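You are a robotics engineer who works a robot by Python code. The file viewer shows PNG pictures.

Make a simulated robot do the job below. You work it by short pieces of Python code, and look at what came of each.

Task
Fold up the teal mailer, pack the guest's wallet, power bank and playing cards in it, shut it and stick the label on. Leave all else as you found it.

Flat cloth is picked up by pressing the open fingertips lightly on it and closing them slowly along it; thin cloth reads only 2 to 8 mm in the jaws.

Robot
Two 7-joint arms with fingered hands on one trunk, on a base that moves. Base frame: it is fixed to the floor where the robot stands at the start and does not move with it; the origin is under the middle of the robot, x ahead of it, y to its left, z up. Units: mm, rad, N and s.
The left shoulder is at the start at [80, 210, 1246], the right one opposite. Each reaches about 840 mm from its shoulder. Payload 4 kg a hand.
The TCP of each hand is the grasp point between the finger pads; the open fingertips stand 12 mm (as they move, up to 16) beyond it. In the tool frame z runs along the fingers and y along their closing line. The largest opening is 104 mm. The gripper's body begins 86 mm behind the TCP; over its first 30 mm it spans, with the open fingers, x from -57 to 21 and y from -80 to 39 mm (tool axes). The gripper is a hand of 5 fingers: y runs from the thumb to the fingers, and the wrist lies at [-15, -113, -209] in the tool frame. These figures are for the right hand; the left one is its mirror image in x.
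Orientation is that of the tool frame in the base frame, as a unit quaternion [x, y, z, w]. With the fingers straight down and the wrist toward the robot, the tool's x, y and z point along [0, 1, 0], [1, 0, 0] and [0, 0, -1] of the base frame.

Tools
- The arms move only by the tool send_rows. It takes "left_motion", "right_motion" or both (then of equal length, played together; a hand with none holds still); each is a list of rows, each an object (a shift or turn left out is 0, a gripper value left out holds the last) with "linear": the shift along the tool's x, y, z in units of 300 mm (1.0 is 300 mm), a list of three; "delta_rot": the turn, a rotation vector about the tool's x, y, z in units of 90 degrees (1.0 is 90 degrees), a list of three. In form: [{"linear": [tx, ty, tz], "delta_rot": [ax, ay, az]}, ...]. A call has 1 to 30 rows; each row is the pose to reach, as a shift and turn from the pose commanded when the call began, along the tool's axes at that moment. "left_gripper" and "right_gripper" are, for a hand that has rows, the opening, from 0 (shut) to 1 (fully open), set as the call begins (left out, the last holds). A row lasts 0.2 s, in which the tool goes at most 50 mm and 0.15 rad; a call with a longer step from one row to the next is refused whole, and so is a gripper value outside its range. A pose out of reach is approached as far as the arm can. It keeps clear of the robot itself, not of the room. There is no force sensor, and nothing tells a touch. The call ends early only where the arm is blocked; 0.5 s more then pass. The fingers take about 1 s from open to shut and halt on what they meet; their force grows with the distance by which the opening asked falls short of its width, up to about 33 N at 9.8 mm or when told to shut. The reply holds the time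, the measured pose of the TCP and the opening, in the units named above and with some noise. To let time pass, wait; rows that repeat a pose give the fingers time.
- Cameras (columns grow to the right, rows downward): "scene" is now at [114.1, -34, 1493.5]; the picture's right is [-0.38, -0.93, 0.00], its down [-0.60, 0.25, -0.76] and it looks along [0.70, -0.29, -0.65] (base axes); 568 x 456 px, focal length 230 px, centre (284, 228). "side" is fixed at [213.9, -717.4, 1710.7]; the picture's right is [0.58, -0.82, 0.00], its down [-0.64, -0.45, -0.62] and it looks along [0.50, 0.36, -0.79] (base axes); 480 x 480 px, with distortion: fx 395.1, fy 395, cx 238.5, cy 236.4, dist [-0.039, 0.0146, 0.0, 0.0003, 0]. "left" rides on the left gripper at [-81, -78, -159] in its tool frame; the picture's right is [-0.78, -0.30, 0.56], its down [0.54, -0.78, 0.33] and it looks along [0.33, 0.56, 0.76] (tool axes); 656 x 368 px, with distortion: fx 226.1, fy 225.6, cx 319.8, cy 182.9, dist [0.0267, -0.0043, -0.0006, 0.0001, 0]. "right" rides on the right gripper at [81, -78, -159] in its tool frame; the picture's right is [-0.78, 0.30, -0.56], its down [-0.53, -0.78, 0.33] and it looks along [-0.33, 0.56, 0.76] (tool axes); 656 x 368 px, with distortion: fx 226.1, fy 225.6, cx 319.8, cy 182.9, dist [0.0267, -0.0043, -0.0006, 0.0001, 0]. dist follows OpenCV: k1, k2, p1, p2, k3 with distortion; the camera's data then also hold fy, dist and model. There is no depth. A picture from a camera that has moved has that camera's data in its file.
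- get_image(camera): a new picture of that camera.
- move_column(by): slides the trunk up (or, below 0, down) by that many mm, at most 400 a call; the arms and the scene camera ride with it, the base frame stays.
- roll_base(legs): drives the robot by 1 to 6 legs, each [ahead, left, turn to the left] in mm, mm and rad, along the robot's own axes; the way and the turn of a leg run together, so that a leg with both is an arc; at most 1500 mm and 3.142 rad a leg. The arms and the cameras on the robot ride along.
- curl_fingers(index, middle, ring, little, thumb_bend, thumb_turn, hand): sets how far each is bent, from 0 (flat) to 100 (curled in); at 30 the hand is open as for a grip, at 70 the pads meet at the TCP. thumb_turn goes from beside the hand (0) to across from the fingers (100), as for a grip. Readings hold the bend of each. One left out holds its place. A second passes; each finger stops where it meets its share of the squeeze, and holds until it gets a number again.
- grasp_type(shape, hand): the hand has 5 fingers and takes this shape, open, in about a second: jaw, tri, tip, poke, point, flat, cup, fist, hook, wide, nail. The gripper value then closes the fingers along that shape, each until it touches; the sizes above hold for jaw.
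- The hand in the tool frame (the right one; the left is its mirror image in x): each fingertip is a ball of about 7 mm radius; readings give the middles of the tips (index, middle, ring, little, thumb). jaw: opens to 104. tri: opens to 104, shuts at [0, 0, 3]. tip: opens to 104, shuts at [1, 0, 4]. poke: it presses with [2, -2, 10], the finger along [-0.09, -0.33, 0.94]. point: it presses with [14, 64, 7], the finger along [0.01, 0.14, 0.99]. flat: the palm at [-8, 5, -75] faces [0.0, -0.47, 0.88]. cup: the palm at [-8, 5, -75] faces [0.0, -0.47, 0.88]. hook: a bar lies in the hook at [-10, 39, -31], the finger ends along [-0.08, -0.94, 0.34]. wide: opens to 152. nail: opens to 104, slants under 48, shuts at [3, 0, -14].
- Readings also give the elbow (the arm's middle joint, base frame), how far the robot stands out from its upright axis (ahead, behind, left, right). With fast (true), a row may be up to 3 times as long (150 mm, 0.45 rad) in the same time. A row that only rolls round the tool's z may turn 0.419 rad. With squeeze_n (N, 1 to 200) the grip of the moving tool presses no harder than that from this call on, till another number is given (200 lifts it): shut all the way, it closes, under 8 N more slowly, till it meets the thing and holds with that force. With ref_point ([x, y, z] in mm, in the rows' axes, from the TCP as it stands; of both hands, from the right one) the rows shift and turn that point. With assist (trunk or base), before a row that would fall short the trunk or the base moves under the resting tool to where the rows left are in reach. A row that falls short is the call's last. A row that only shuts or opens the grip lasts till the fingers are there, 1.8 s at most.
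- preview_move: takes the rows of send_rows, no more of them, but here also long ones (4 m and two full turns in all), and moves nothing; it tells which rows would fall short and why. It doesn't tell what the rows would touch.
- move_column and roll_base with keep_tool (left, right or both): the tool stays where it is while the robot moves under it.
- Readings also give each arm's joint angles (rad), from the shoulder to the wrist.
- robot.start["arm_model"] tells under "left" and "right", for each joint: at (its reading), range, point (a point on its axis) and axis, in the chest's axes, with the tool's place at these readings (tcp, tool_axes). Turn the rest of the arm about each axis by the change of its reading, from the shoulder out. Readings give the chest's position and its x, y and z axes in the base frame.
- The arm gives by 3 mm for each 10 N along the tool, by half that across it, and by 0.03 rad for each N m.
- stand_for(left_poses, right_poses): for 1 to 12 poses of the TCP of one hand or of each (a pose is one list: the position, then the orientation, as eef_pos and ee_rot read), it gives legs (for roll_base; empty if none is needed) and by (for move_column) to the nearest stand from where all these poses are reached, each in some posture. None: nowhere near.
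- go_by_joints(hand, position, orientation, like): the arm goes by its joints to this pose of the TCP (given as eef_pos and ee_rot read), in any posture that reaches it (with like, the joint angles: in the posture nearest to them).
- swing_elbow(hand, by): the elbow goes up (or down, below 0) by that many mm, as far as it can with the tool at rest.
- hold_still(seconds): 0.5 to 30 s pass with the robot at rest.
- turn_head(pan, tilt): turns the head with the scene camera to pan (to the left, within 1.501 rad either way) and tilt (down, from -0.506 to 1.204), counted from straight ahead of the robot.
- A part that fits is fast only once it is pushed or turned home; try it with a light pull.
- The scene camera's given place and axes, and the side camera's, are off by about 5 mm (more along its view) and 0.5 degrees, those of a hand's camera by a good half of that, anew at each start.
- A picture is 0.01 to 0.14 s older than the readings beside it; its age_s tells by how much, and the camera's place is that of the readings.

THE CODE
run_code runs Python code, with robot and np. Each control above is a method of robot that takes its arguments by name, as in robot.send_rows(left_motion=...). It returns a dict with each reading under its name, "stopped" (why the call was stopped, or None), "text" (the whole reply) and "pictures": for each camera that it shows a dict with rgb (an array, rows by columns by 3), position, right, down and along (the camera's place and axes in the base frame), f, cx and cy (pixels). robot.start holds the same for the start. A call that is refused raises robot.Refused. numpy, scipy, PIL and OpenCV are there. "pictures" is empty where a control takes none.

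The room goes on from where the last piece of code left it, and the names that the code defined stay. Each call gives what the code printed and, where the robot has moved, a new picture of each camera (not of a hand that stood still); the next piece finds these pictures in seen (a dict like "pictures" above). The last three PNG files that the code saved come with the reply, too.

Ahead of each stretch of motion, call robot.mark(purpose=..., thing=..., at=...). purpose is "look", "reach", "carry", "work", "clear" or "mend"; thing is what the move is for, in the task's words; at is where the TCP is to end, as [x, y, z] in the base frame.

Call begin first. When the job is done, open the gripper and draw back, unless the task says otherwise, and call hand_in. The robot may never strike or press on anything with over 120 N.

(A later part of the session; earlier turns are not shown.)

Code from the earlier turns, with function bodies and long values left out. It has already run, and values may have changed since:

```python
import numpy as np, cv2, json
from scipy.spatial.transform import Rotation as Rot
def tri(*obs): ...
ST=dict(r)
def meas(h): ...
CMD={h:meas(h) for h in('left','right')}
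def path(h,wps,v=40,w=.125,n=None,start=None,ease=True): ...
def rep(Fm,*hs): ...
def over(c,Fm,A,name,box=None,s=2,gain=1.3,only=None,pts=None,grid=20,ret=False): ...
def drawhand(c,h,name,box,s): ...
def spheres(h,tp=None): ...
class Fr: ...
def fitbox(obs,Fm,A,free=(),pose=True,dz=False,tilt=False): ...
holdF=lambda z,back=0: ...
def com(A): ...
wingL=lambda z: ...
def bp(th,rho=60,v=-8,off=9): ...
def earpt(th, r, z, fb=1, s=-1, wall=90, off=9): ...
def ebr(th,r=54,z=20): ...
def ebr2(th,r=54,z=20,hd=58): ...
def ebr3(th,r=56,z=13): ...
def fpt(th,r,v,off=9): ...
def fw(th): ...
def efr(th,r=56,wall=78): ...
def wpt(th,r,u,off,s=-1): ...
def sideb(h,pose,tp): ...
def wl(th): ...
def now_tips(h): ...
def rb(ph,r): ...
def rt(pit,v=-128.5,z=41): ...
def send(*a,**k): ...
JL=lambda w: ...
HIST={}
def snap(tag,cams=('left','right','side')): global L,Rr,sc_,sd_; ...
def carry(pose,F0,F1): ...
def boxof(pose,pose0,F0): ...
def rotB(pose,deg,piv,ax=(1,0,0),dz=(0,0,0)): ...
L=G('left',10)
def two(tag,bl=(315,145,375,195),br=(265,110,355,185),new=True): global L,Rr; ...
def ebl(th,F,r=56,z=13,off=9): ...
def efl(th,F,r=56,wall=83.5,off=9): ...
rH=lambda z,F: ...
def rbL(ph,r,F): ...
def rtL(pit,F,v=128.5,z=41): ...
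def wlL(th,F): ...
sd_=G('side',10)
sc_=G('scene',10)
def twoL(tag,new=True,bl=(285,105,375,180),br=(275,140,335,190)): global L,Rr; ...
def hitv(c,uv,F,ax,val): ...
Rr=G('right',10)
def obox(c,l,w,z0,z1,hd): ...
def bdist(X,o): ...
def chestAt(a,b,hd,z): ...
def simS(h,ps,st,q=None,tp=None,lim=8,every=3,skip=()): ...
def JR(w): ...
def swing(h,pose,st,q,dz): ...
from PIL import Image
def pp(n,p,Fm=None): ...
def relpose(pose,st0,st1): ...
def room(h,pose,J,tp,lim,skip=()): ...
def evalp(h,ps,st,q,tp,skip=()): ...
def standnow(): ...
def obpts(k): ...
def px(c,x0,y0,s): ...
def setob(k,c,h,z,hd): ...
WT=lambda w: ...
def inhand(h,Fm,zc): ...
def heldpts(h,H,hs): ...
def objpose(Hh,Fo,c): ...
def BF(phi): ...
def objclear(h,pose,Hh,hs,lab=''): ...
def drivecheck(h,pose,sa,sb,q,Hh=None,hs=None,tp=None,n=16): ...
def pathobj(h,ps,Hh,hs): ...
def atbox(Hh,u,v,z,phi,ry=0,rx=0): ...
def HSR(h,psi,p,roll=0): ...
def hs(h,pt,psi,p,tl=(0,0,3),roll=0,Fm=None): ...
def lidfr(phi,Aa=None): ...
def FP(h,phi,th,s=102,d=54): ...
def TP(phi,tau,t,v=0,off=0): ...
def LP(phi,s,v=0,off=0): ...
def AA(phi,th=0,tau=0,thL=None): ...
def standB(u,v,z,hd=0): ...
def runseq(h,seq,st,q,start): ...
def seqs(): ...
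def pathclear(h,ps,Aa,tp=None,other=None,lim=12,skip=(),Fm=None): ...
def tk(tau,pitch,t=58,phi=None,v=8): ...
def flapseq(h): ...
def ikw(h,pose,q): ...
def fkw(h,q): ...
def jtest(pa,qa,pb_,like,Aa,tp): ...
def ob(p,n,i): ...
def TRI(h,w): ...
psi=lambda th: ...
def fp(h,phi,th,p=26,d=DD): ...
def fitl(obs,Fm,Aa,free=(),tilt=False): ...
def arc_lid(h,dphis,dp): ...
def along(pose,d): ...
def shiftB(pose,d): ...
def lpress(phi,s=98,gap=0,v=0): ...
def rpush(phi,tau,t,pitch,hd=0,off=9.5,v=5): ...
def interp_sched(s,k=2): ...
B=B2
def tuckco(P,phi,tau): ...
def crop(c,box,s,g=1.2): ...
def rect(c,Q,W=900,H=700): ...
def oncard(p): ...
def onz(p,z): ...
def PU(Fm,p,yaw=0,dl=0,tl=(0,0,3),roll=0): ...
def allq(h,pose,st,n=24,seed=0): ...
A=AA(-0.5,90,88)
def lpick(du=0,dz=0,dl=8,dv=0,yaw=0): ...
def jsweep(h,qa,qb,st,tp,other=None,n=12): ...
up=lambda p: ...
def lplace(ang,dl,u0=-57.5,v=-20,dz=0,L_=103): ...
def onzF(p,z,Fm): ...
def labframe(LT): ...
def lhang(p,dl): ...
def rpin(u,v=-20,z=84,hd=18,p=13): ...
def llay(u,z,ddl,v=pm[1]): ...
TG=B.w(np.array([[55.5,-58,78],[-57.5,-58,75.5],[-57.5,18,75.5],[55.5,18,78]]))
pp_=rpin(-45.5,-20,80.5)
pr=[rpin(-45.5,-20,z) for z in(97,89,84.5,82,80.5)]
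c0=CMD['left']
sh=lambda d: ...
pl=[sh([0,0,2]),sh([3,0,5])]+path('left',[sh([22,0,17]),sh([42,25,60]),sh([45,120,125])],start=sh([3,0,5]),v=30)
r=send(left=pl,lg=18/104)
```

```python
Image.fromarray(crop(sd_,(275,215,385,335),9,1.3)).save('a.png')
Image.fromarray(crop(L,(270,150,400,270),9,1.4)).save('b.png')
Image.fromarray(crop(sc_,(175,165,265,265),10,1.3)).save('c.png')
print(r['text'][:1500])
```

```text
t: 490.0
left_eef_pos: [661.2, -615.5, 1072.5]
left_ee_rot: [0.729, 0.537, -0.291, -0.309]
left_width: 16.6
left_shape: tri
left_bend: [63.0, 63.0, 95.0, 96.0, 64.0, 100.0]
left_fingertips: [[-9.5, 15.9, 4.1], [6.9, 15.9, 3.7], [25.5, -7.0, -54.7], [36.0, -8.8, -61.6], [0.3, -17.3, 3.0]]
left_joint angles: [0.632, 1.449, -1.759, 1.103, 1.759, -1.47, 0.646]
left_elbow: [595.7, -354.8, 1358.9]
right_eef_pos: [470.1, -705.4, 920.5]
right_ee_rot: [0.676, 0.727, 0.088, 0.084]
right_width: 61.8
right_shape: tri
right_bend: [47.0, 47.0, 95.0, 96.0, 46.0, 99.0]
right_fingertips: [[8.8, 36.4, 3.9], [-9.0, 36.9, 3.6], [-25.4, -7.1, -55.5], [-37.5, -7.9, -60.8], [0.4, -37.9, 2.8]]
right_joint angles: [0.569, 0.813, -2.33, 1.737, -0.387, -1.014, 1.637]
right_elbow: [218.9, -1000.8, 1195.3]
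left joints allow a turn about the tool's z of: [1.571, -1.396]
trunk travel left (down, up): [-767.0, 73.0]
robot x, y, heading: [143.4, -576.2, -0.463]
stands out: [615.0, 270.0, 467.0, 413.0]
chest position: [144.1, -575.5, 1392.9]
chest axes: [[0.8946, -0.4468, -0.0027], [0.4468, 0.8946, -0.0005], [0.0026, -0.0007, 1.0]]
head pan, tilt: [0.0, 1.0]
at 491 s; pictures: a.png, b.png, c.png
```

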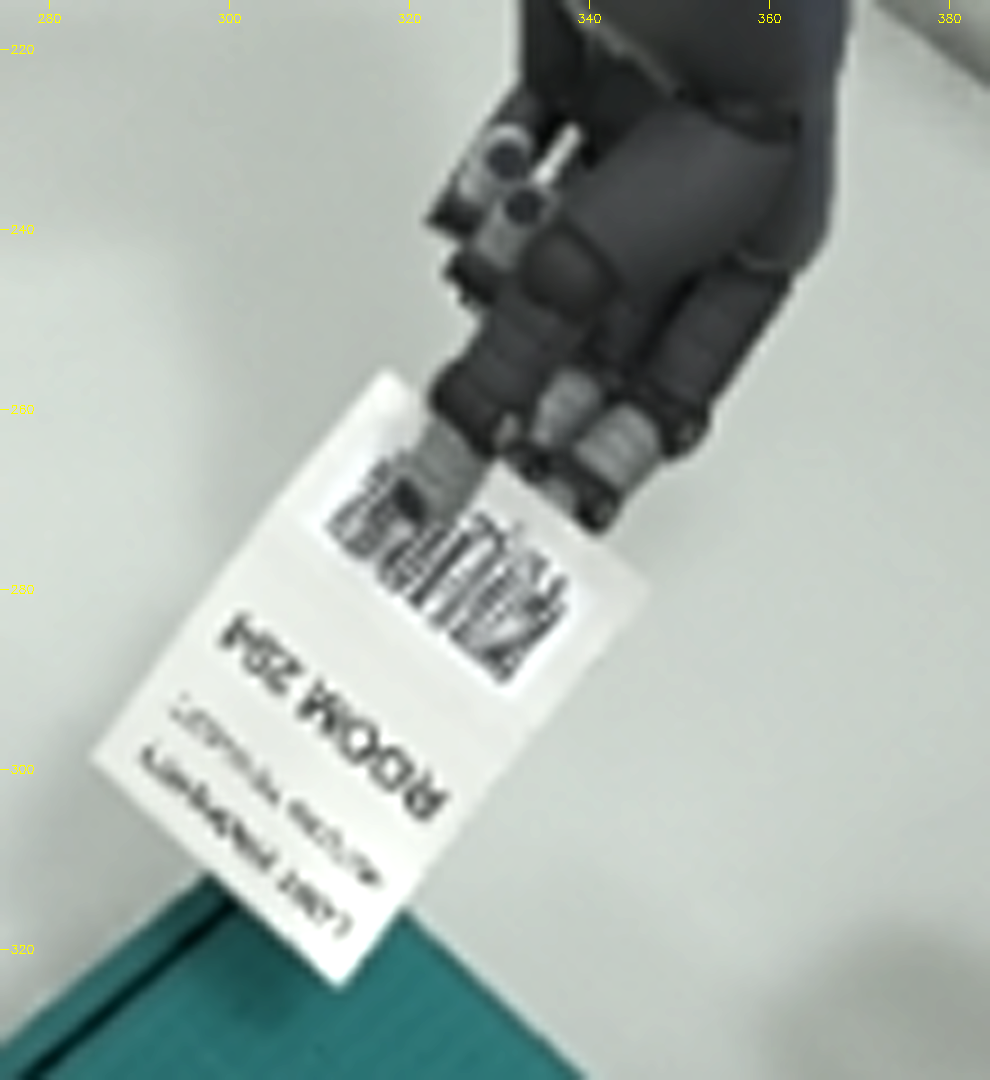

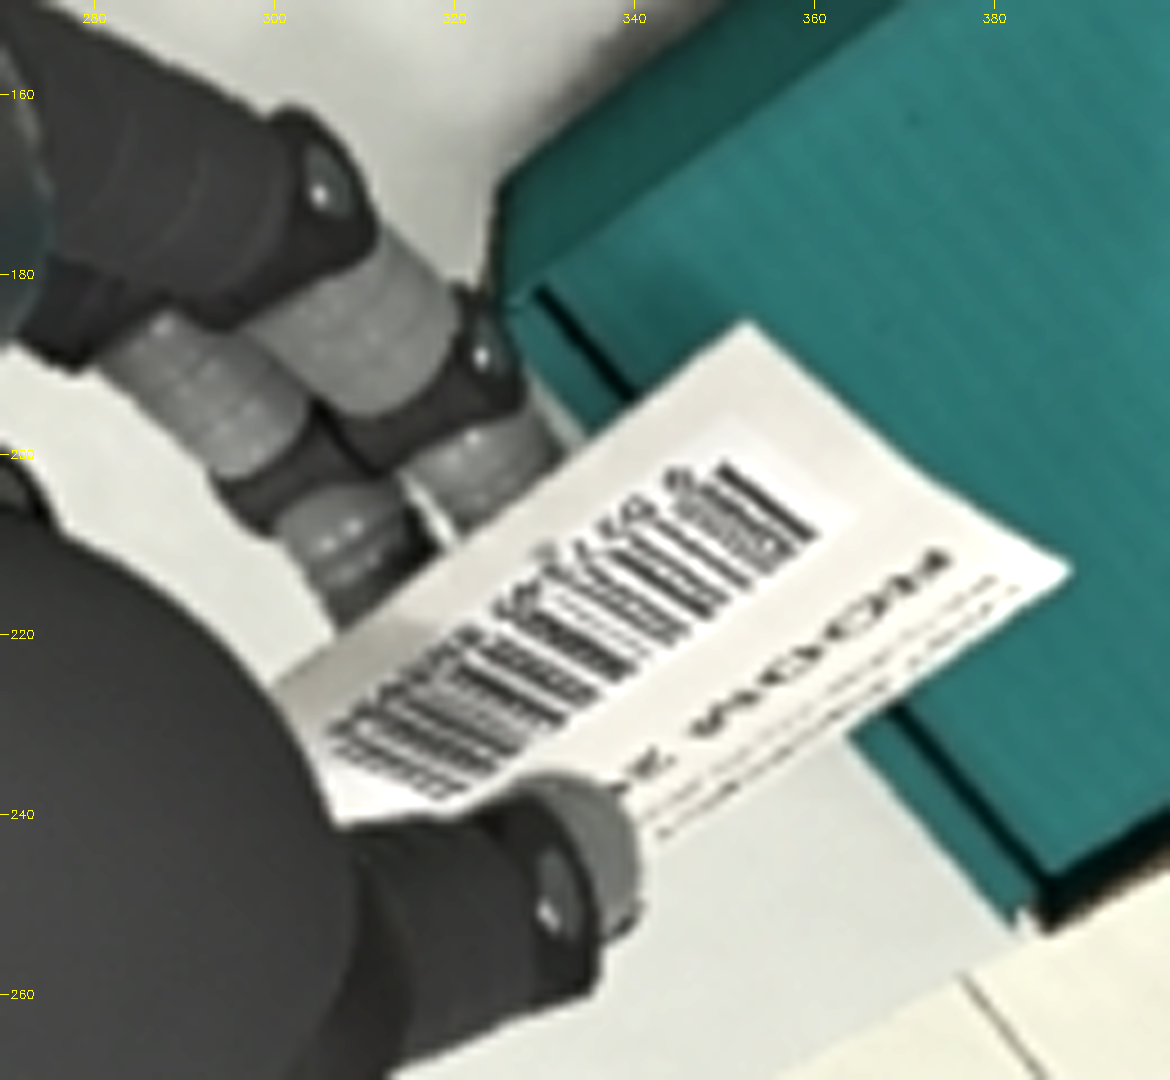

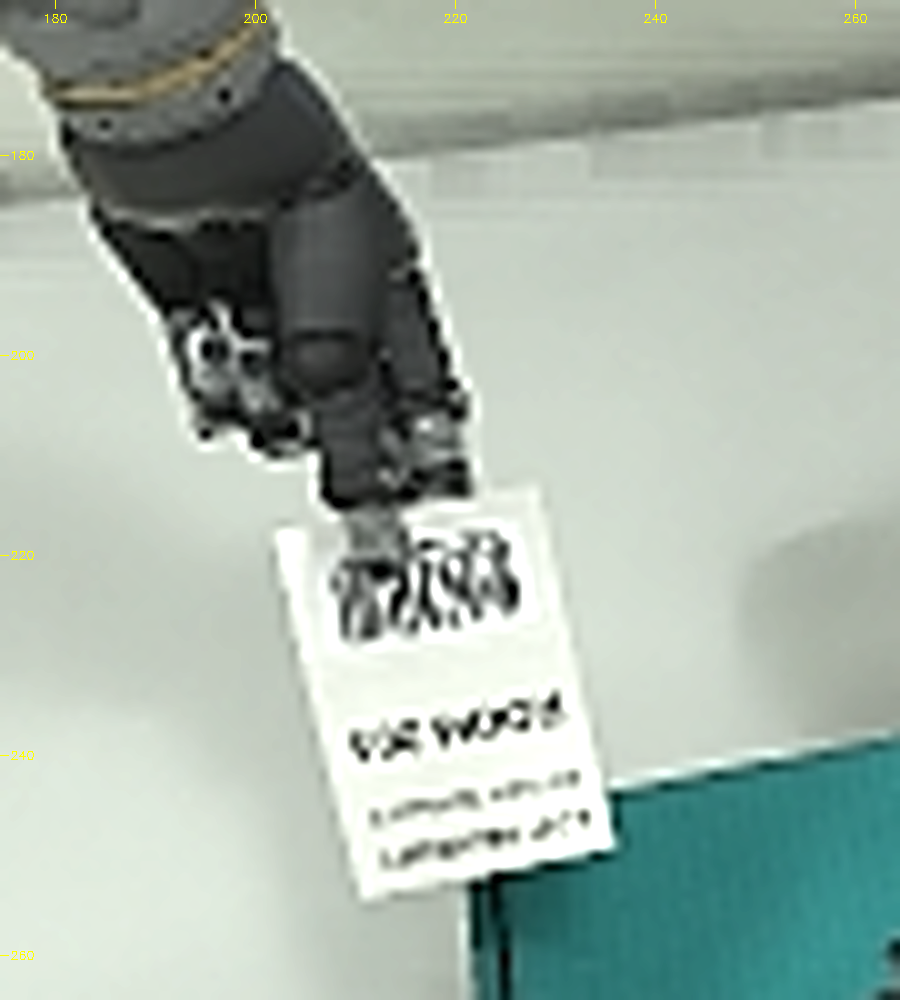

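```python
def enh(c,box,s,lo,hi):
    x0,y0,x1,y1=box;im=cv2.resize(c['rgb'][y0:y1,x0:x1],None,fx=s,fy=s,interpolation=cv2.INTER_CUBIC).astype(float);return np.clip((im-lo)/(hi-lo)*255,0,255).astype(np.uint8)
Image.fromarray(np.hstack([enh(HIST[k]['left'],(305,185,425,300),6,110,225) for k in('laid','pinned')])).save('a.png')
Image.fromarray(np.hstack([enh(HIST[k]['right'],b,6,130,255) for k,b in(('hang',(255,90,380,215)),('pinned',(280,110,405,235)))])).save('b.png')
s_=px(sd_,275,215,9);l_=px(L,270,150,9);c_=px(sc_,175,165,10)
P,R=meas('left');LT2=[]
for nm,o in(('near R',(s_(651,583),l_(748,320),c_(541,484))),('far R',(s_(338,986),l_(1073,570),c_(618,850))),('far L',(s_(89,756),c_(362,901))),('near L',(s_(387,368),c_(275,531)))):
    X,e=tri(*o);LT2.append((X-P)@R);print(nm,B.l(X).round(1),'tool',((X-P)@R).round(1),e)
print(ST['left_fingertips'])
```

```text
near R [ 96.2  62.2 227.2] tool [-39.6  11.9  -3.6] [0.6, 1.2, 1.8]
far R [ 14.   61.2 148.4] tool [-34.6  19.3 109.8] [0.7, 1.9, 1.4]
far L [ 13.1 137.  148.2] tool [ 40.9  12.7 107.1] [0.2, 0.2]
near L [ 95.1 137.2 227.1] tool [35.1  5.1 -6.4] [0.1, 0.1]
[[-9.5, 15.9, 4.1], [6.9, 15.9, 3.7], [25.5, -7.0, -54.7], [36.0, -8.8, -61.6], [0.3, -17.3, 3.0]]
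at 491 s; pictures: a.png, b.png
```

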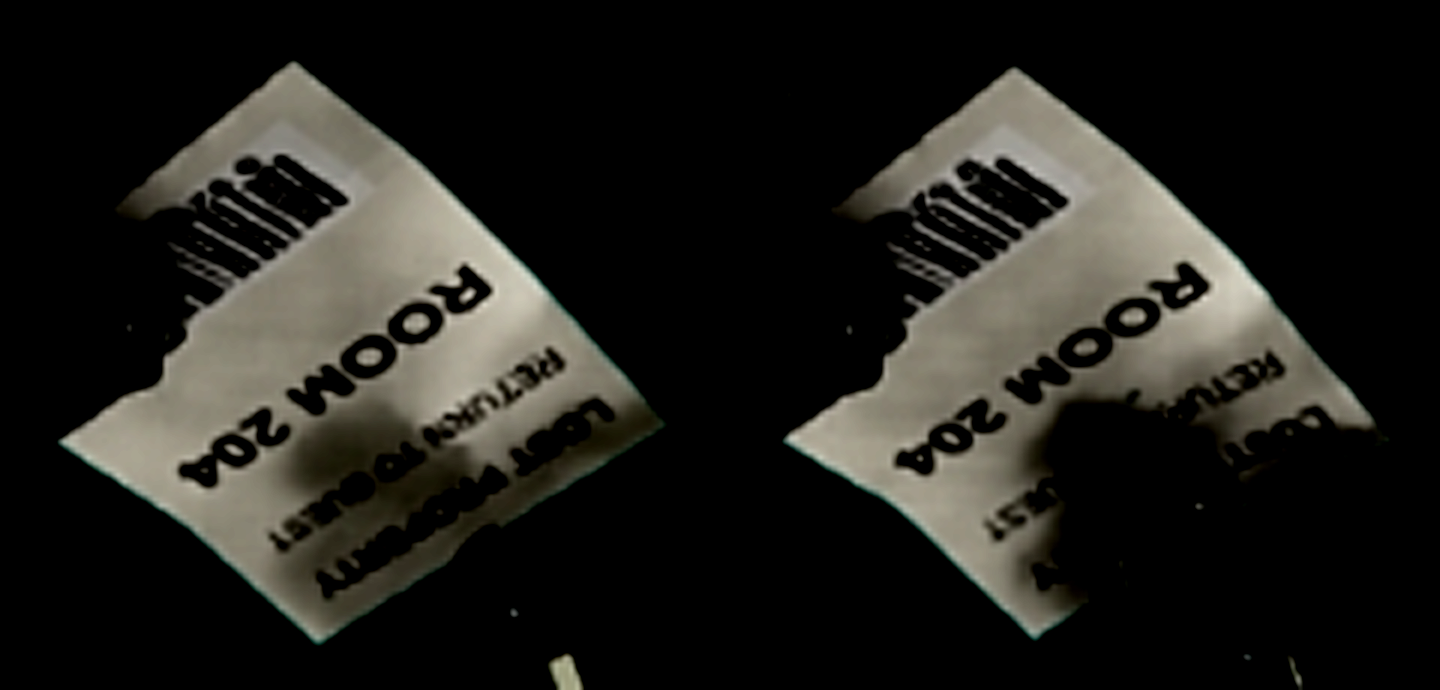

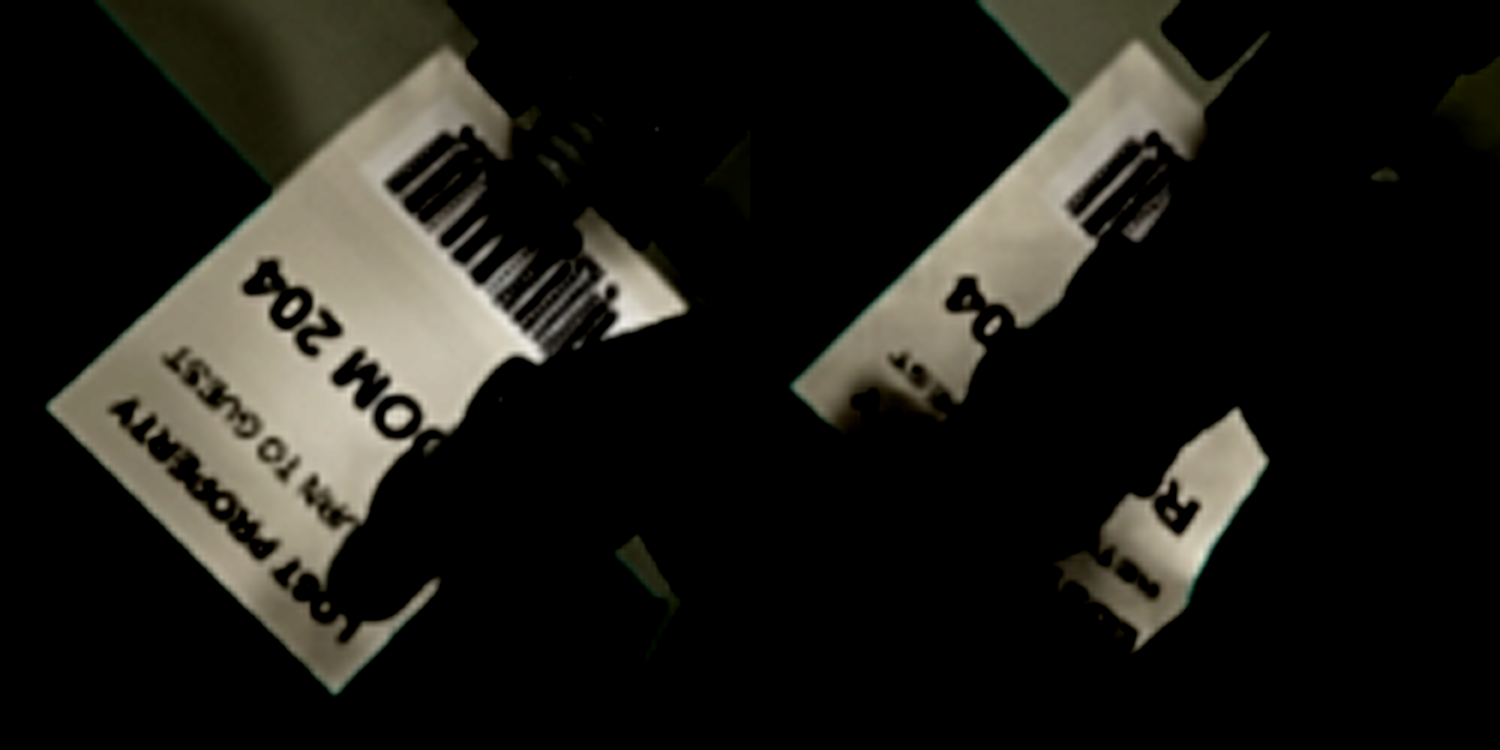

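```python
LT=np.array(LT2)
P,R=meas('left');far=B.l(P+R@((LT[1]+LT[2])/2));print(far)
c0=CMD['left'];D=np.array([-57.5,-20,88.5])-far
sh=lambda d:(c0[0]+B.R@np.array(d,float),c0[1])
pl=path('left',[sh(D*[.35,.6,.3]),sh(D*[.8,.95,.72]),sh(D)],v=20)
pr=path('right',[rpin(-48,-20,98),rpin(-70,-36,128)],n=5)
prx=pr+[pr[-1]]*(len(pl)-len(pr))
def labpts(p,LT):
    g=np.array([[a,b] for a in np.linspace(0,1,7) for b in np.linspace(0,1,5)]);X=LT[0]+g[:,:1]*(LT[1]-LT[0])+g[:,1:]*(LT[3]-LT[0]);return p[0]+X@p[1].T
C_,Rd_,_=spheres('right',TRI('right',60))
print(len(pl),[round((np.linalg.norm(labpts(a,LT)[:,None]-(b[0]+C_@b[1].T)[None],axis=2)-Rd_).min()) for a,b in zip(pl,prx)])
print([B.l(labpts(a,LT))[:,2].min().round() for a in pl])
print(pathclear('right',prx,A,TRI('right',60),other=(pl,TRI('left',17)),lim=6))
simS('left',pl,None,tp=TRI('left',17),skip=('box',),every=5)
```

```text
[ 13.6  99.1 148.3]
9 [74, 58, 52, 53, 48, 35, 27, 28, 28]
[np.float64(148.0), np.float64(144.0), np.float64(139.0), np.float64(133.0), np.float64(127.0), np.float64(119.0), np.float64(109.0), np.float64(96.0), np.float64(89.0)]
{'idxD:lid': (4, 0), 'midD:lid': (3, 0)}
0 e0 [0.59, 1.44, -1.76, 1.07, 1.76, -1.47, 0.66] el [104. 491. 515.] wr [318. 291. 448.] {}
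5 e0 [0.42, 1.38, -1.78, 1.11, 1.73, -1.38, 0.87] el [120. 443. 497.] wr [283. 202. 420.] {}
8 e0 [0.38, 1.32, -1.82, 1.16, 1.68, -1.3, 0.95] el [120. 433. 481.] wr [254. 180. 390.] {}
at 491 s; pictures: none, as the robot has not moved
```

```python
robot.mark(purpose='mend',thing='label',at=[float(x) for x in pl[-1][0]])
r=send(left=pl,right=pr)
rep(B)
snap('hang2',['scene','side','left','right'])
P,R=meas('left');W=P+LT@R.T;print(B.l(W).round(1))
over(sd_,B,None,'a.png',box=(240,290,410,460),s=6,gain=1.1,pts=W)
over(L,B,None,'b.png',box=(260,130,480,330),s=5,gain=1.1,pts=W)
over(Rr,B,None,'c.png',box=(140,70,400,290),s=4,gain=1.2,pts=W)
```

```text
left tcp [ 14.8 -18.2 170.3] ypr [ -1.  -50.   -5.2] dev [-1.8  0.8 -0.6] 0.002 w 15.3 [62.0, 63.0, 95.0, 96.0, 64.0, 100.0] 
   tips [[21.2, -28.0, 155.1], [22.3, -12.8, 155.2], [52.7, 10.2, 208.3], [57.1, 21.1, 213.2], [1.4, -16.7, 181.6]] 
   q [0.4, 1.328, -1.826, 1.194, 1.681, -1.295, 0.965] elbow [118.6 436.6 484.4]
right tcp [-103.8  -48.7  123.5] ypr [18.1 13.1 -0.1] dev [ 1.2 -1.3  0.4] 0.003 w 60.8 [47.0, 47.0, 95.0, 96.0, 46.0, 99.0] 
   tips [[-72.1, -29.0, 127.9], [-66.1, -45.8, 128.3], [-114.5, -78.8, 175.9], [-112.6, -90.9, 180.9], [-138.4, -59.6, 112.1]] 
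   q [0.649, 0.902, -2.393, 1.953, -0.342, -1.121, 1.604] elbow [ -84.3 -248.4  375.2]
[[ 24.4 -58.4 167.2]
 [-57.8 -59.1  88.5]
 [-58.5  16.7  88.4]
 [ 23.6  16.6 167.3]]
at 494 s; pictures: scene, right, left, side, a.png, b.png, c.png
```

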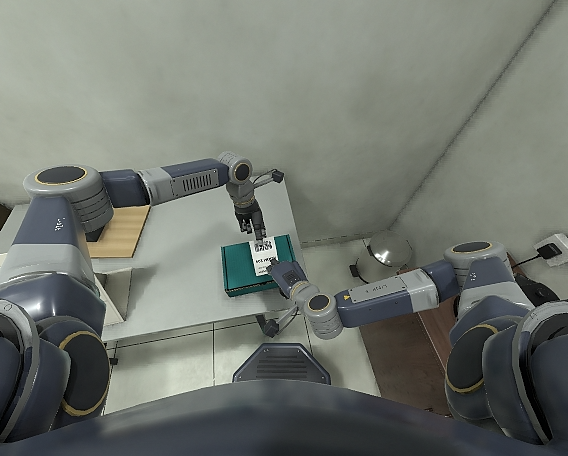

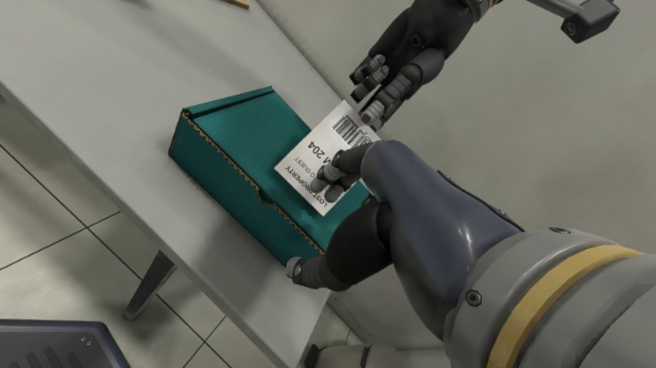

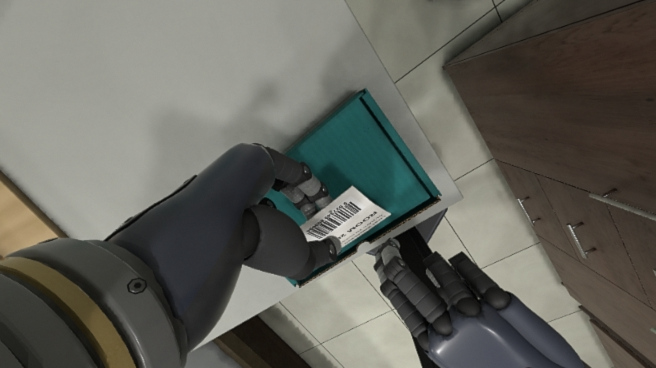

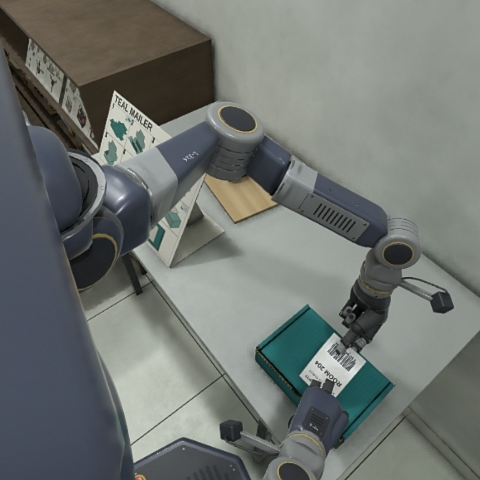

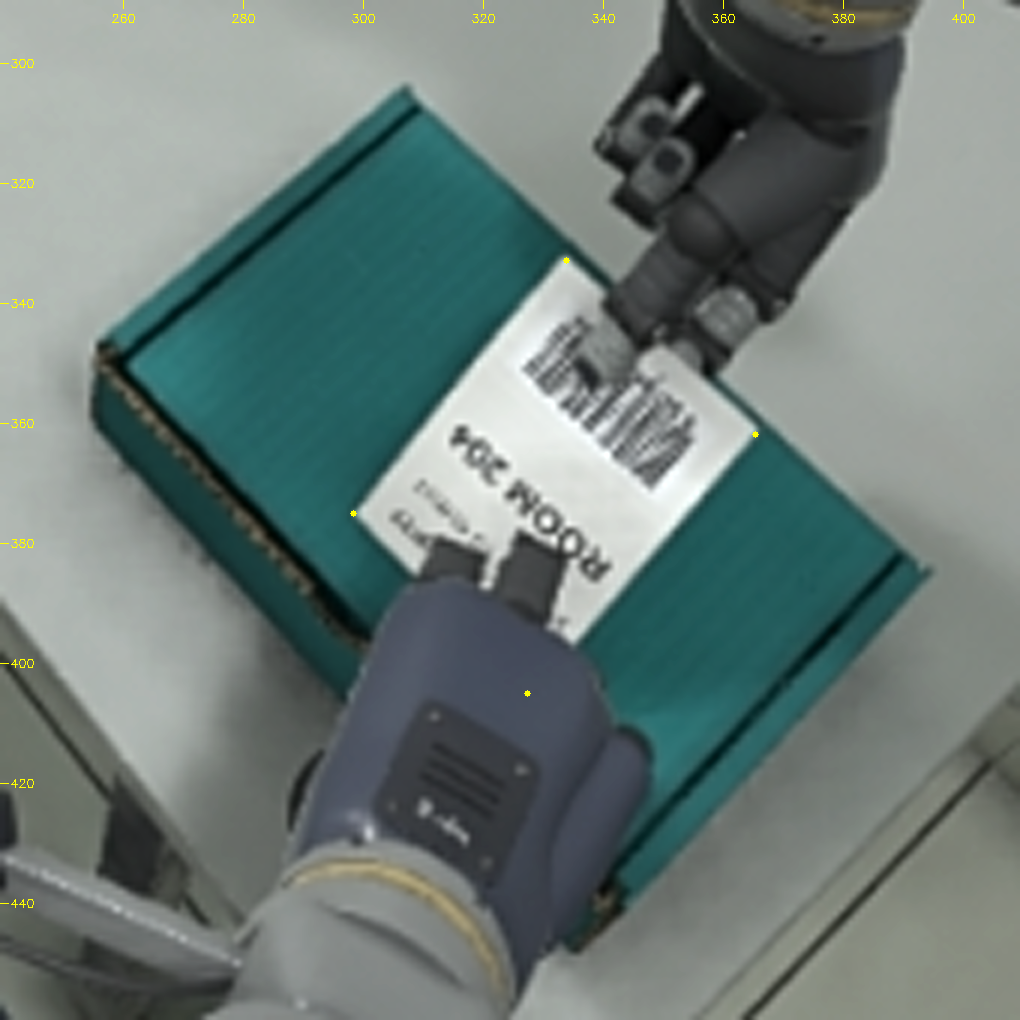

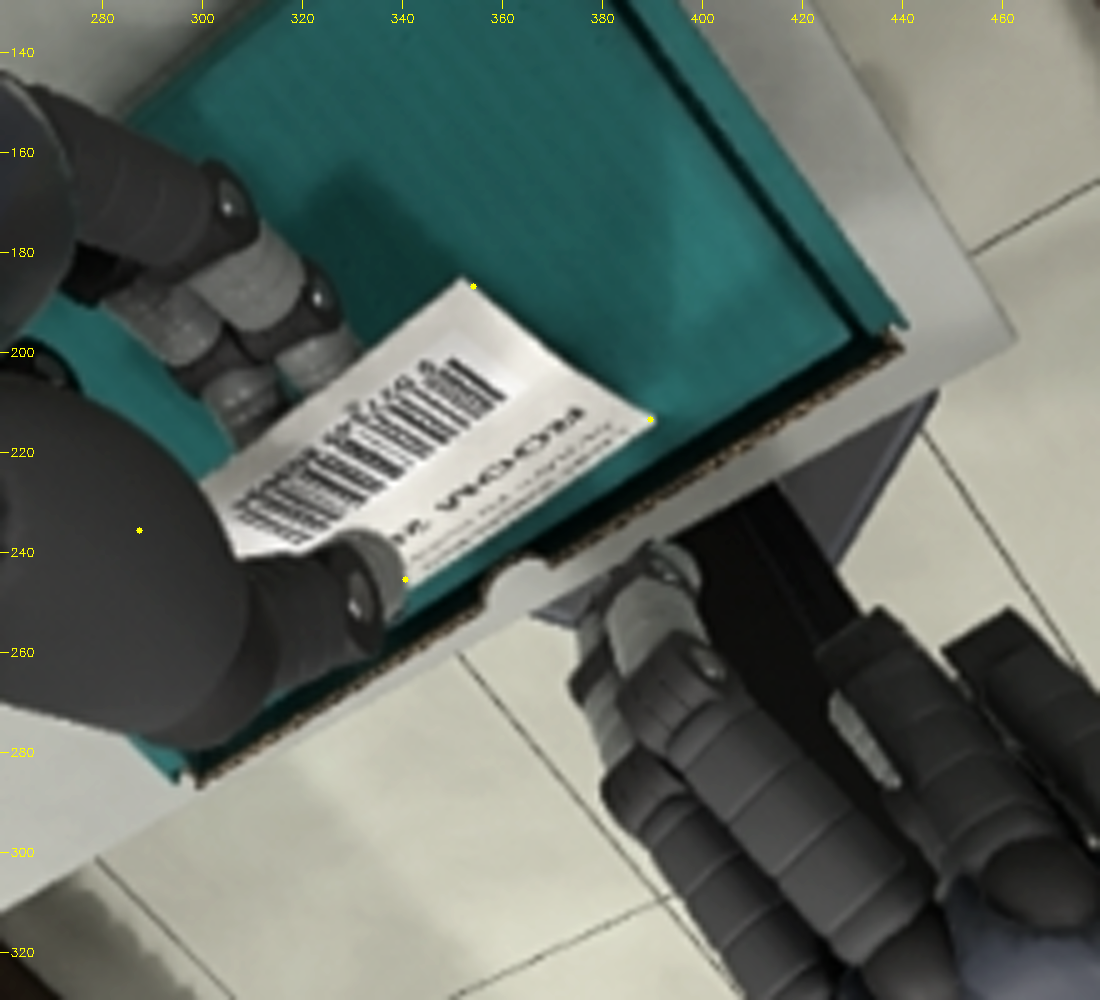

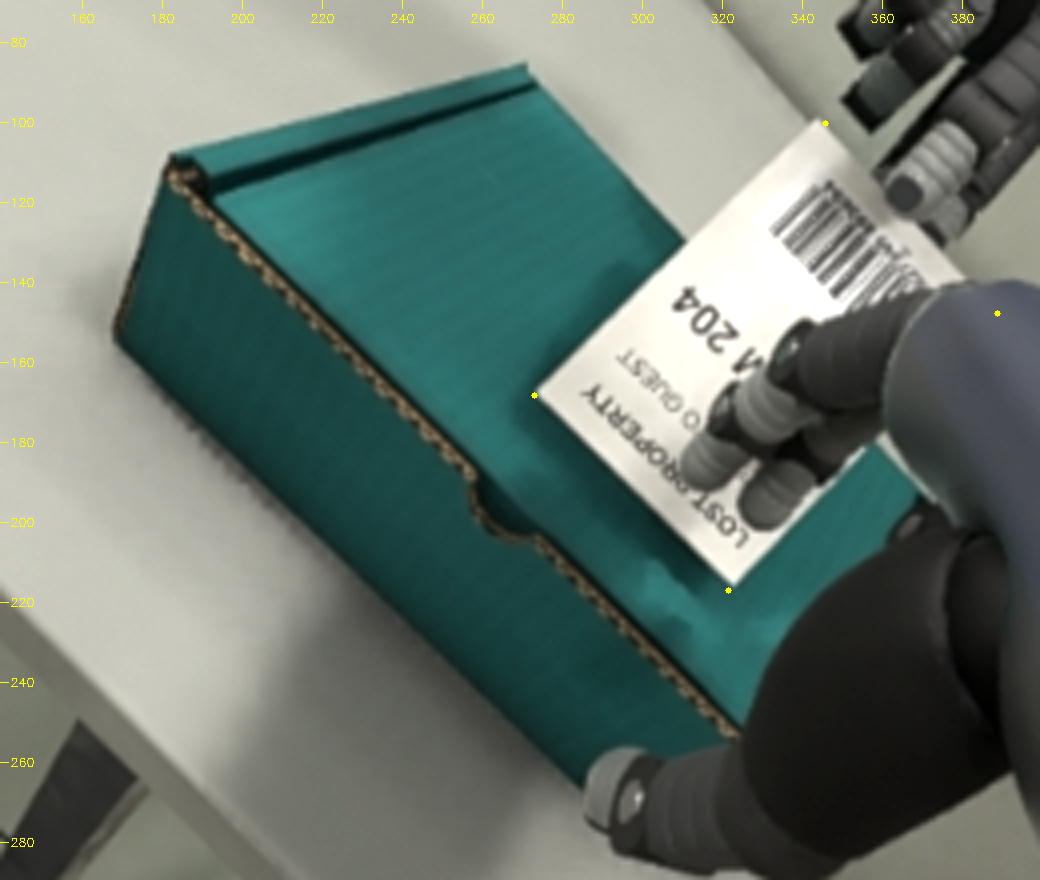

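```python
pb_=np.array([-1.3,9.3,4.]);P,R=meas('left');pm=B.l(P+R@pb_);pc=B.l(CMD['left'][0]+CMD['left'][1]@pb_);dv=pc-pm;R1=CMD['left'][1];print(pm,dv)
def llay(u,z,ddl,v=pm[1]+.8):
    Rr_=Rot.from_rotvec(B.R@np.array([0,-1.,0])*np.radians(ddl)).as_matrix()@R1;return (B.w(np.array([u,v,z])+dv)-Rr_@pb_,Rr_)
pl=path('left',[llay(pm[0]+.5,pm[2]-12.5,0)],n=2,ease=False);pl+=path('left',[llay(28.5,134,1),llay(37,117,4),llay(40.5,100,8)],start=pl[-1],n=8)
FT88=(0,51,3.5)
def rpin(u,v=-20,z=84,hd=14,p=17): return B.pose([u,v,z],hd,p,tl=FT88)
pr=path('right',[rpin(-66,-28,124),rpin(-44,-20,102)],n=len(pl))
print(pathclear('left',pl,A,TRI('left',17),lim=12),pathclear('right',pr,A,TRI('right',88),other=(pl,TRI('left',17)),lim=12))
for u in(-44,-12,-2):
    print(u,pathclear('right',[rpin(u,z=84)],A,TRI('right',88),other=(pl[-1],TRI('left',17)),lim=12,skip=('lid',)),[pathclear('right',[rpin(u,z=84)],A,TRI('right',88),other=(llay(30,98,d),TRI('left',17)),lim=0,skip=('lid',)) for d in(30,50)])
q_=simS('right',pr,None,tp=TRI('right',88),skip=('box',),every=9)
simS('left',pl+path('left',[llay(30,98,50),llay(60,98,50)],start=pl[-1]),None,tp=TRI('left',17),skip=('box',),every=4)
```

```text
[ 17.7 -20.4 160.8] [ 1.8 -0.8  0.6]
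{'midD:lid': (9, 9), 'idxD:lid': (11, 9)} {}
-44 {} [{}, {'midP:other thM': (28, 0)}]
-12 {'midD:other thD': (26, 0)} [{'midD:other thD': (9, 0)}, {'midP:other thD': (3, 0)}]
-2 {'thD:F': (8, 0), 'midD:other thD': (16, 0)} [{'idxD:other thD': (2, 0)}, {'idxP:other thD': (-5, 0)}]
0 e0 [0.66, 0.89, -2.41, 1.95, -0.36, -1.13, 1.62] el [ -85. -247.  375.] wr [-101.   43.  300.] {}
9 e0 [0.62, 0.76, -2.39, 1.78, -0.5, -1.13, 1.7] el [ -95. -223.  345.] wr [-101.   64.  258.] {}
0 e0 [0.38, 1.31, -1.83, 1.15, 1.68, -1.29, 0.95] el [120. 432. 480.] wr [254. 180. 384.] {}
4 e0 [0.36, 1.27, -1.84, 1.08, 1.65, -1.24, 0.91] el [119. 424. 469.] wr [260. 181. 362.] {}
8 e0 [0.36, 1.25, -1.89, 1.1, 1.56, -1.13, 0.95] el [117. 424. 462.] wr [246. 181. 341.] {}
12 e0 [0.41, 1.32, -2.07, 1.44, 1.12, -0.94, 1.46] el [120. 438. 486.] wr [161. 177. 341.] {}
16 e0 [0.36, 1.26, -2.23, 1.64, 0.41, -1.13, 2.05] el [120. 423. 471.] wr [ 69. 174. 311.] {}
17 e0 [0.37, 1.28, -2.22, 1.59, 0.44, -1.07, 2.01] el [121. 424. 476.] wr [ 90. 174. 311.] {}
at 494 s; pictures: none, as the robot has not moved
```

```python
robot.mark(purpose='mend',thing='label',at=[float(x) for x in pl[-1][0]])
r=send(left=pl,right=pr,rg=88/104)
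rep(B)
snap('laid2',['scene','side','left','right'])
over(sd_,B,None,'a.png',box=(240,290,410,460),s=6,gain=1.1,pts=TG)
over(L,B,None,'b.png',box=(260,130,480,330),s=5,gain=1.1,pts=TG)
over(Rr,B,None,'c.png',box=(160,60,420,280),s=4,gain=1.2,pts=TG)
```

```text
left tcp [ 37.8 -18.2 110.1] ypr [ -2.  -42.1  -5. ] dev [-0.4 -0.   0.5] 0.005 w 17.0 [63.0, 63.0, 95.0, 96.0, 64.0, 100.0] 
   tips [[47.4, -29.6, 96.9], [47.3, -12.8, 96.2], [70.3, 10.0, 153.0], [74.0, 20.9, 158.4], [23.0, -16.6, 119.4]] 
   q [0.374, 1.248, -1.906, 1.127, 1.536, -1.114, 0.972] elbow [116.8 429.8 459.8]
right tcp [-90.7 -31.8  90.3] ypr [14.1 16.9 -0.3] dev [ 1.6  0.2 -0.2] 0.006 w 89.2 [36.0, 36.0, 95.0, 96.0, 35.0, 98.0] 
   tips [[-44.7, -10.6, 101.4], [-40.3, -28.3, 101.2], [-106.8, -61.8, 141.4], [-106.1, -74.1, 146.4], [-138.7, -43.8, 72.4]] 
   q [0.616, 0.757, -2.389, 1.785, -0.499, -1.14, 1.688] elbow [ -96.5 -224.5  342.1]
at 496 s; pictures: scene, right, left, side, a.png, b.png, c.png
```

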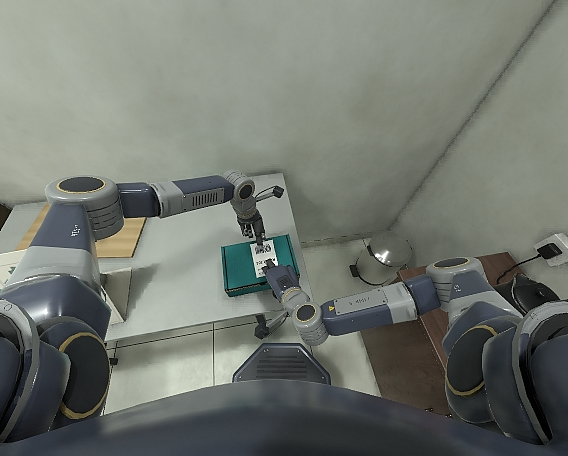

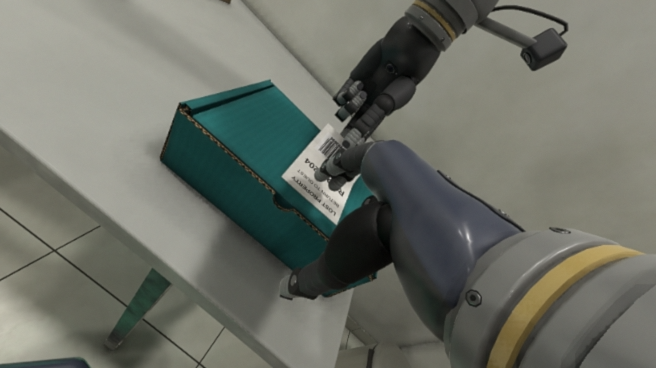

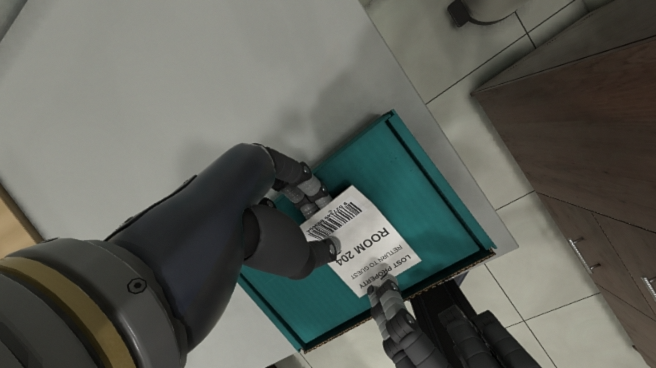

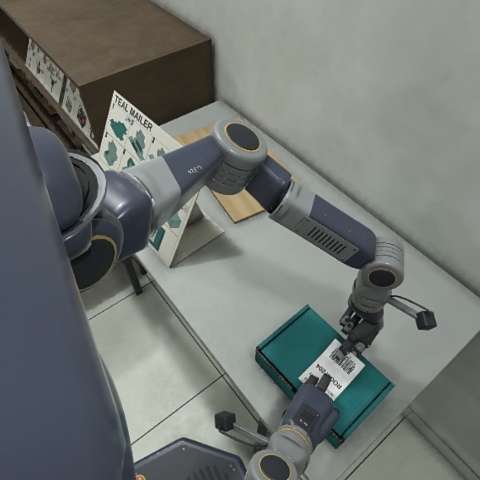

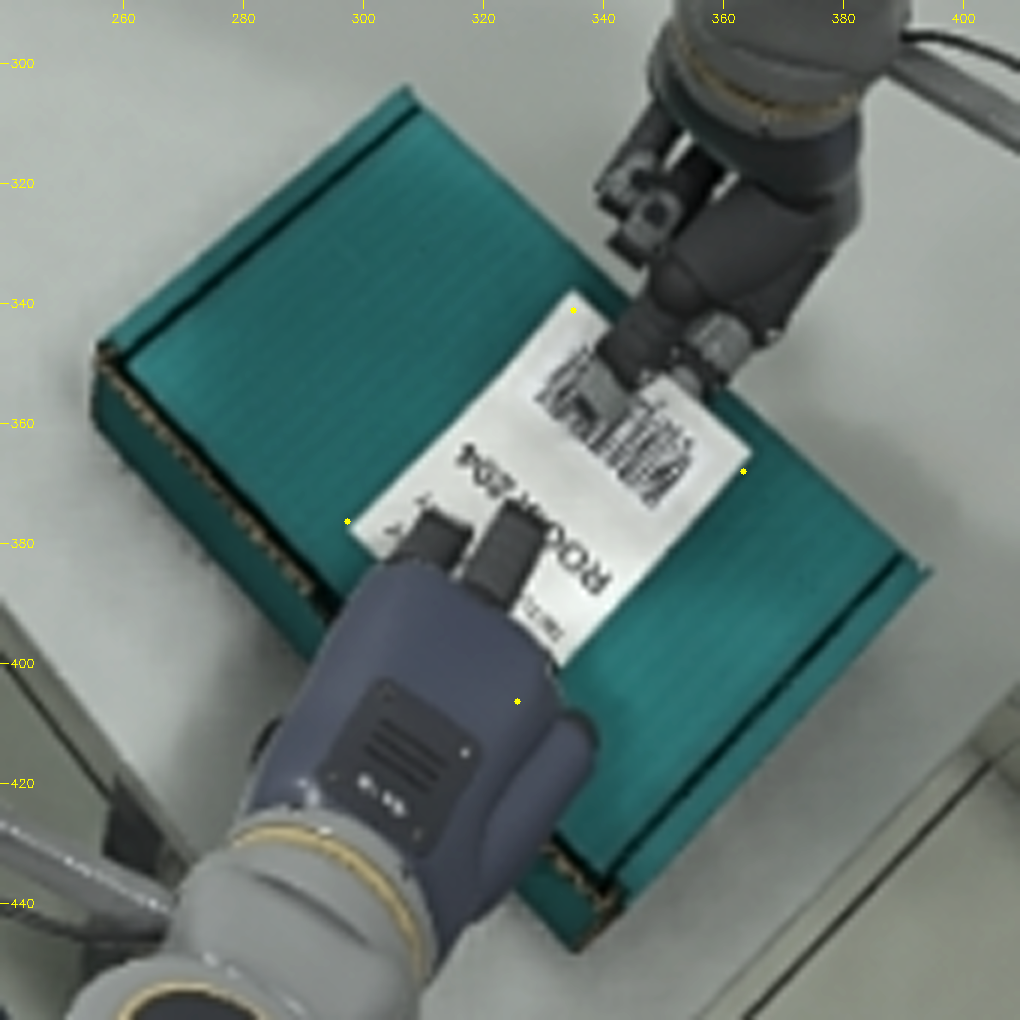

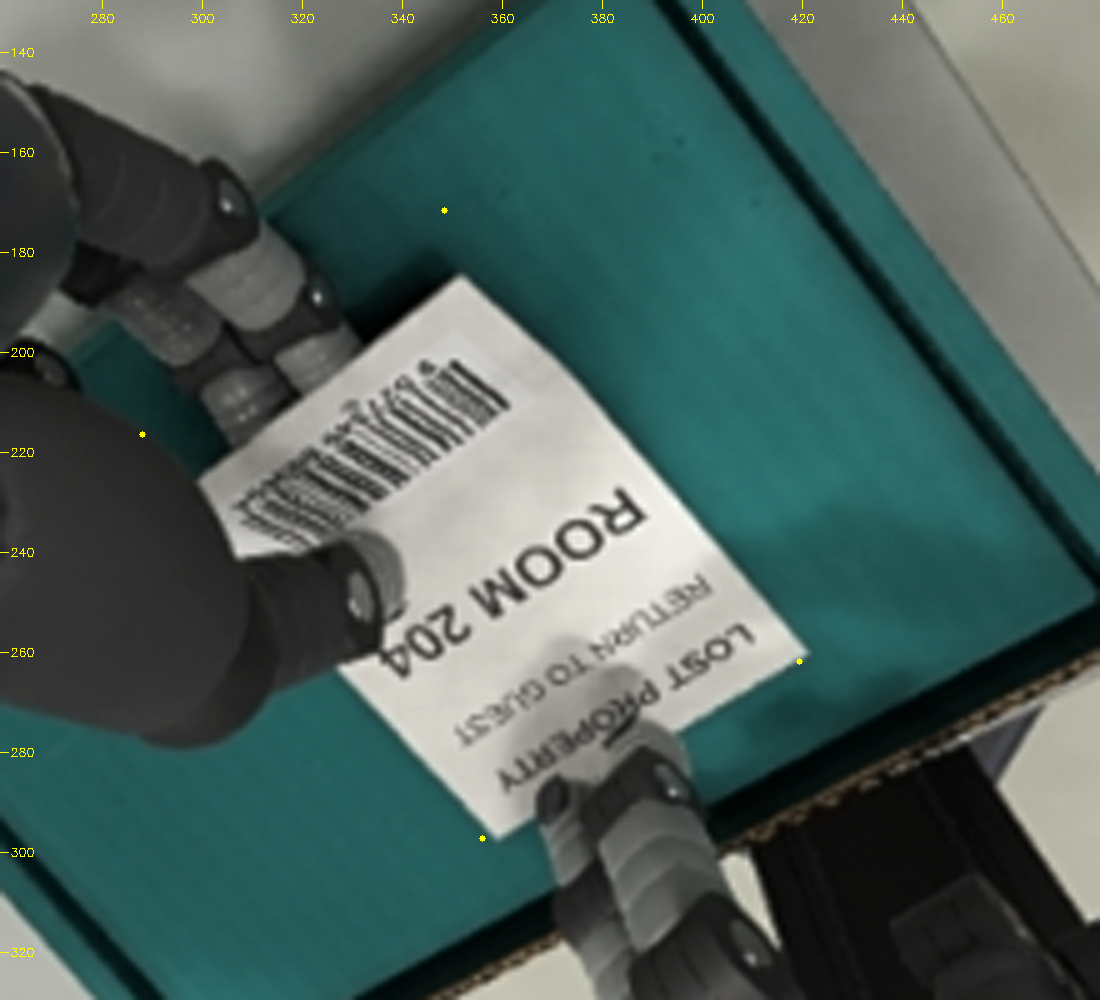

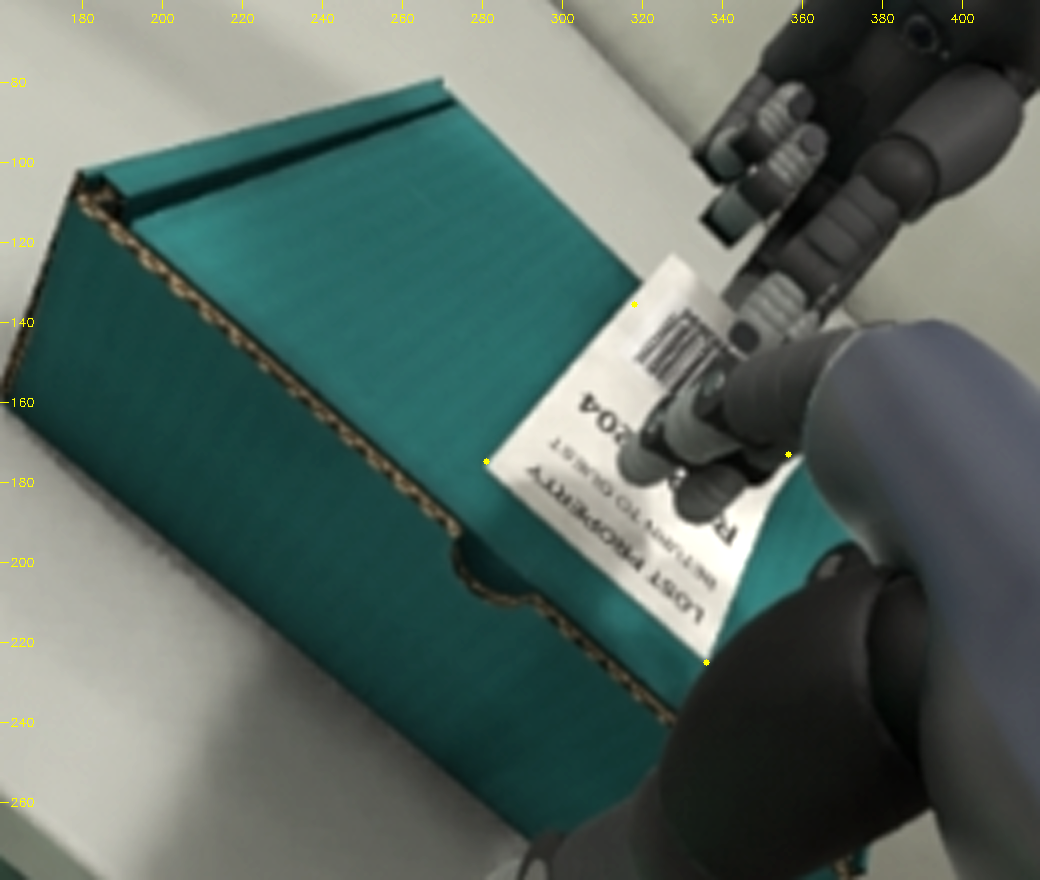

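```python
def zc(u): return 84.6+ (u+44)*.024
def press(u,v,over_=3.6,dwell=2,pos=rpin): return [pos(u,v,zc(u)+6),pos(u,v,zc(u)+.5),pos(u,v,zc(u)-over_)]+[pos(u,v,zc(u)-over_)]*dwell
def hop(a,b,pos=rpin): return [pos(a[0],a[1],zc(a[0])+5),pos((a[0]+b[0])/2,(a[1]+b[1])/2,zc(a[0])+11)]
pr=[rpin(-45,-10,96)]+press(-45,-4)+hop((-45,-4),(-45,-36))+press(-45,-36)+hop((-45,-36),(-15,-20))+press(-15,-20,dwell=0)
print(pathclear('right',pr,A,TRI('right',88),other=(CMD['left'],TRI('left',17)),lim=8,skip=('lid',)))
robot.mark(purpose='work',thing='press the label onto the lid',at=[float(x) for x in pr[-1][0]])
r=send(right=pr)
rep(B)
snap('pinned2',['scene','side','left','right'])
over(L,B,None,'b.png',box=(260,130,480,330),s=5,gain=1.1,pts=TG)
over(Rr,B,None,'c.png',box=(230,90,420,260),s=6,gain=1.1,pts=TG)
```

```text
{'midD:other thD': (27, 15)}
left tcp [ 36.4 -16.7 110.4] ypr [ -2.  -42.1  -5. ] dev [-1.8  1.5  0.8] 0.005 w 14.7 [62.0, 63.0, 95.0, 96.0, 64.0, 100.0] 
   tips [[43.8, -26.2, 96.5], [45.9, -11.3, 96.5], [68.9, 11.5, 153.3], [72.6, 22.4, 158.7], [21.6, -15.1, 119.7]] 
   q [0.375, 1.251, -1.906, 1.131, 1.536, -1.115, 0.974] elbow [113.9 427.1 462.4]
right tcp [-63.7 -30.7  73.9] ypr [13.9 17.5 -0.3] dev [-0.3  1.3  3.7] 0.010 w 89.2 [36.0, 36.0, 95.0, 96.0, 35.0, 98.0] 
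   tips [[-17.7, -9.6, 85.6], [-13.0, -27.0, 87.2], [-80.4, -60.8, 124.8], [-79.8, -73.1, 129.6], [-111.5, -42.5, 55.4]] 
   q [0.56, 0.756, -2.316, 1.67, -0.487, -1.051, 1.709] elbow [ -89.8 -215.7  343.1]
at 500 s; pictures: scene, right, side, b.png, c.png
```

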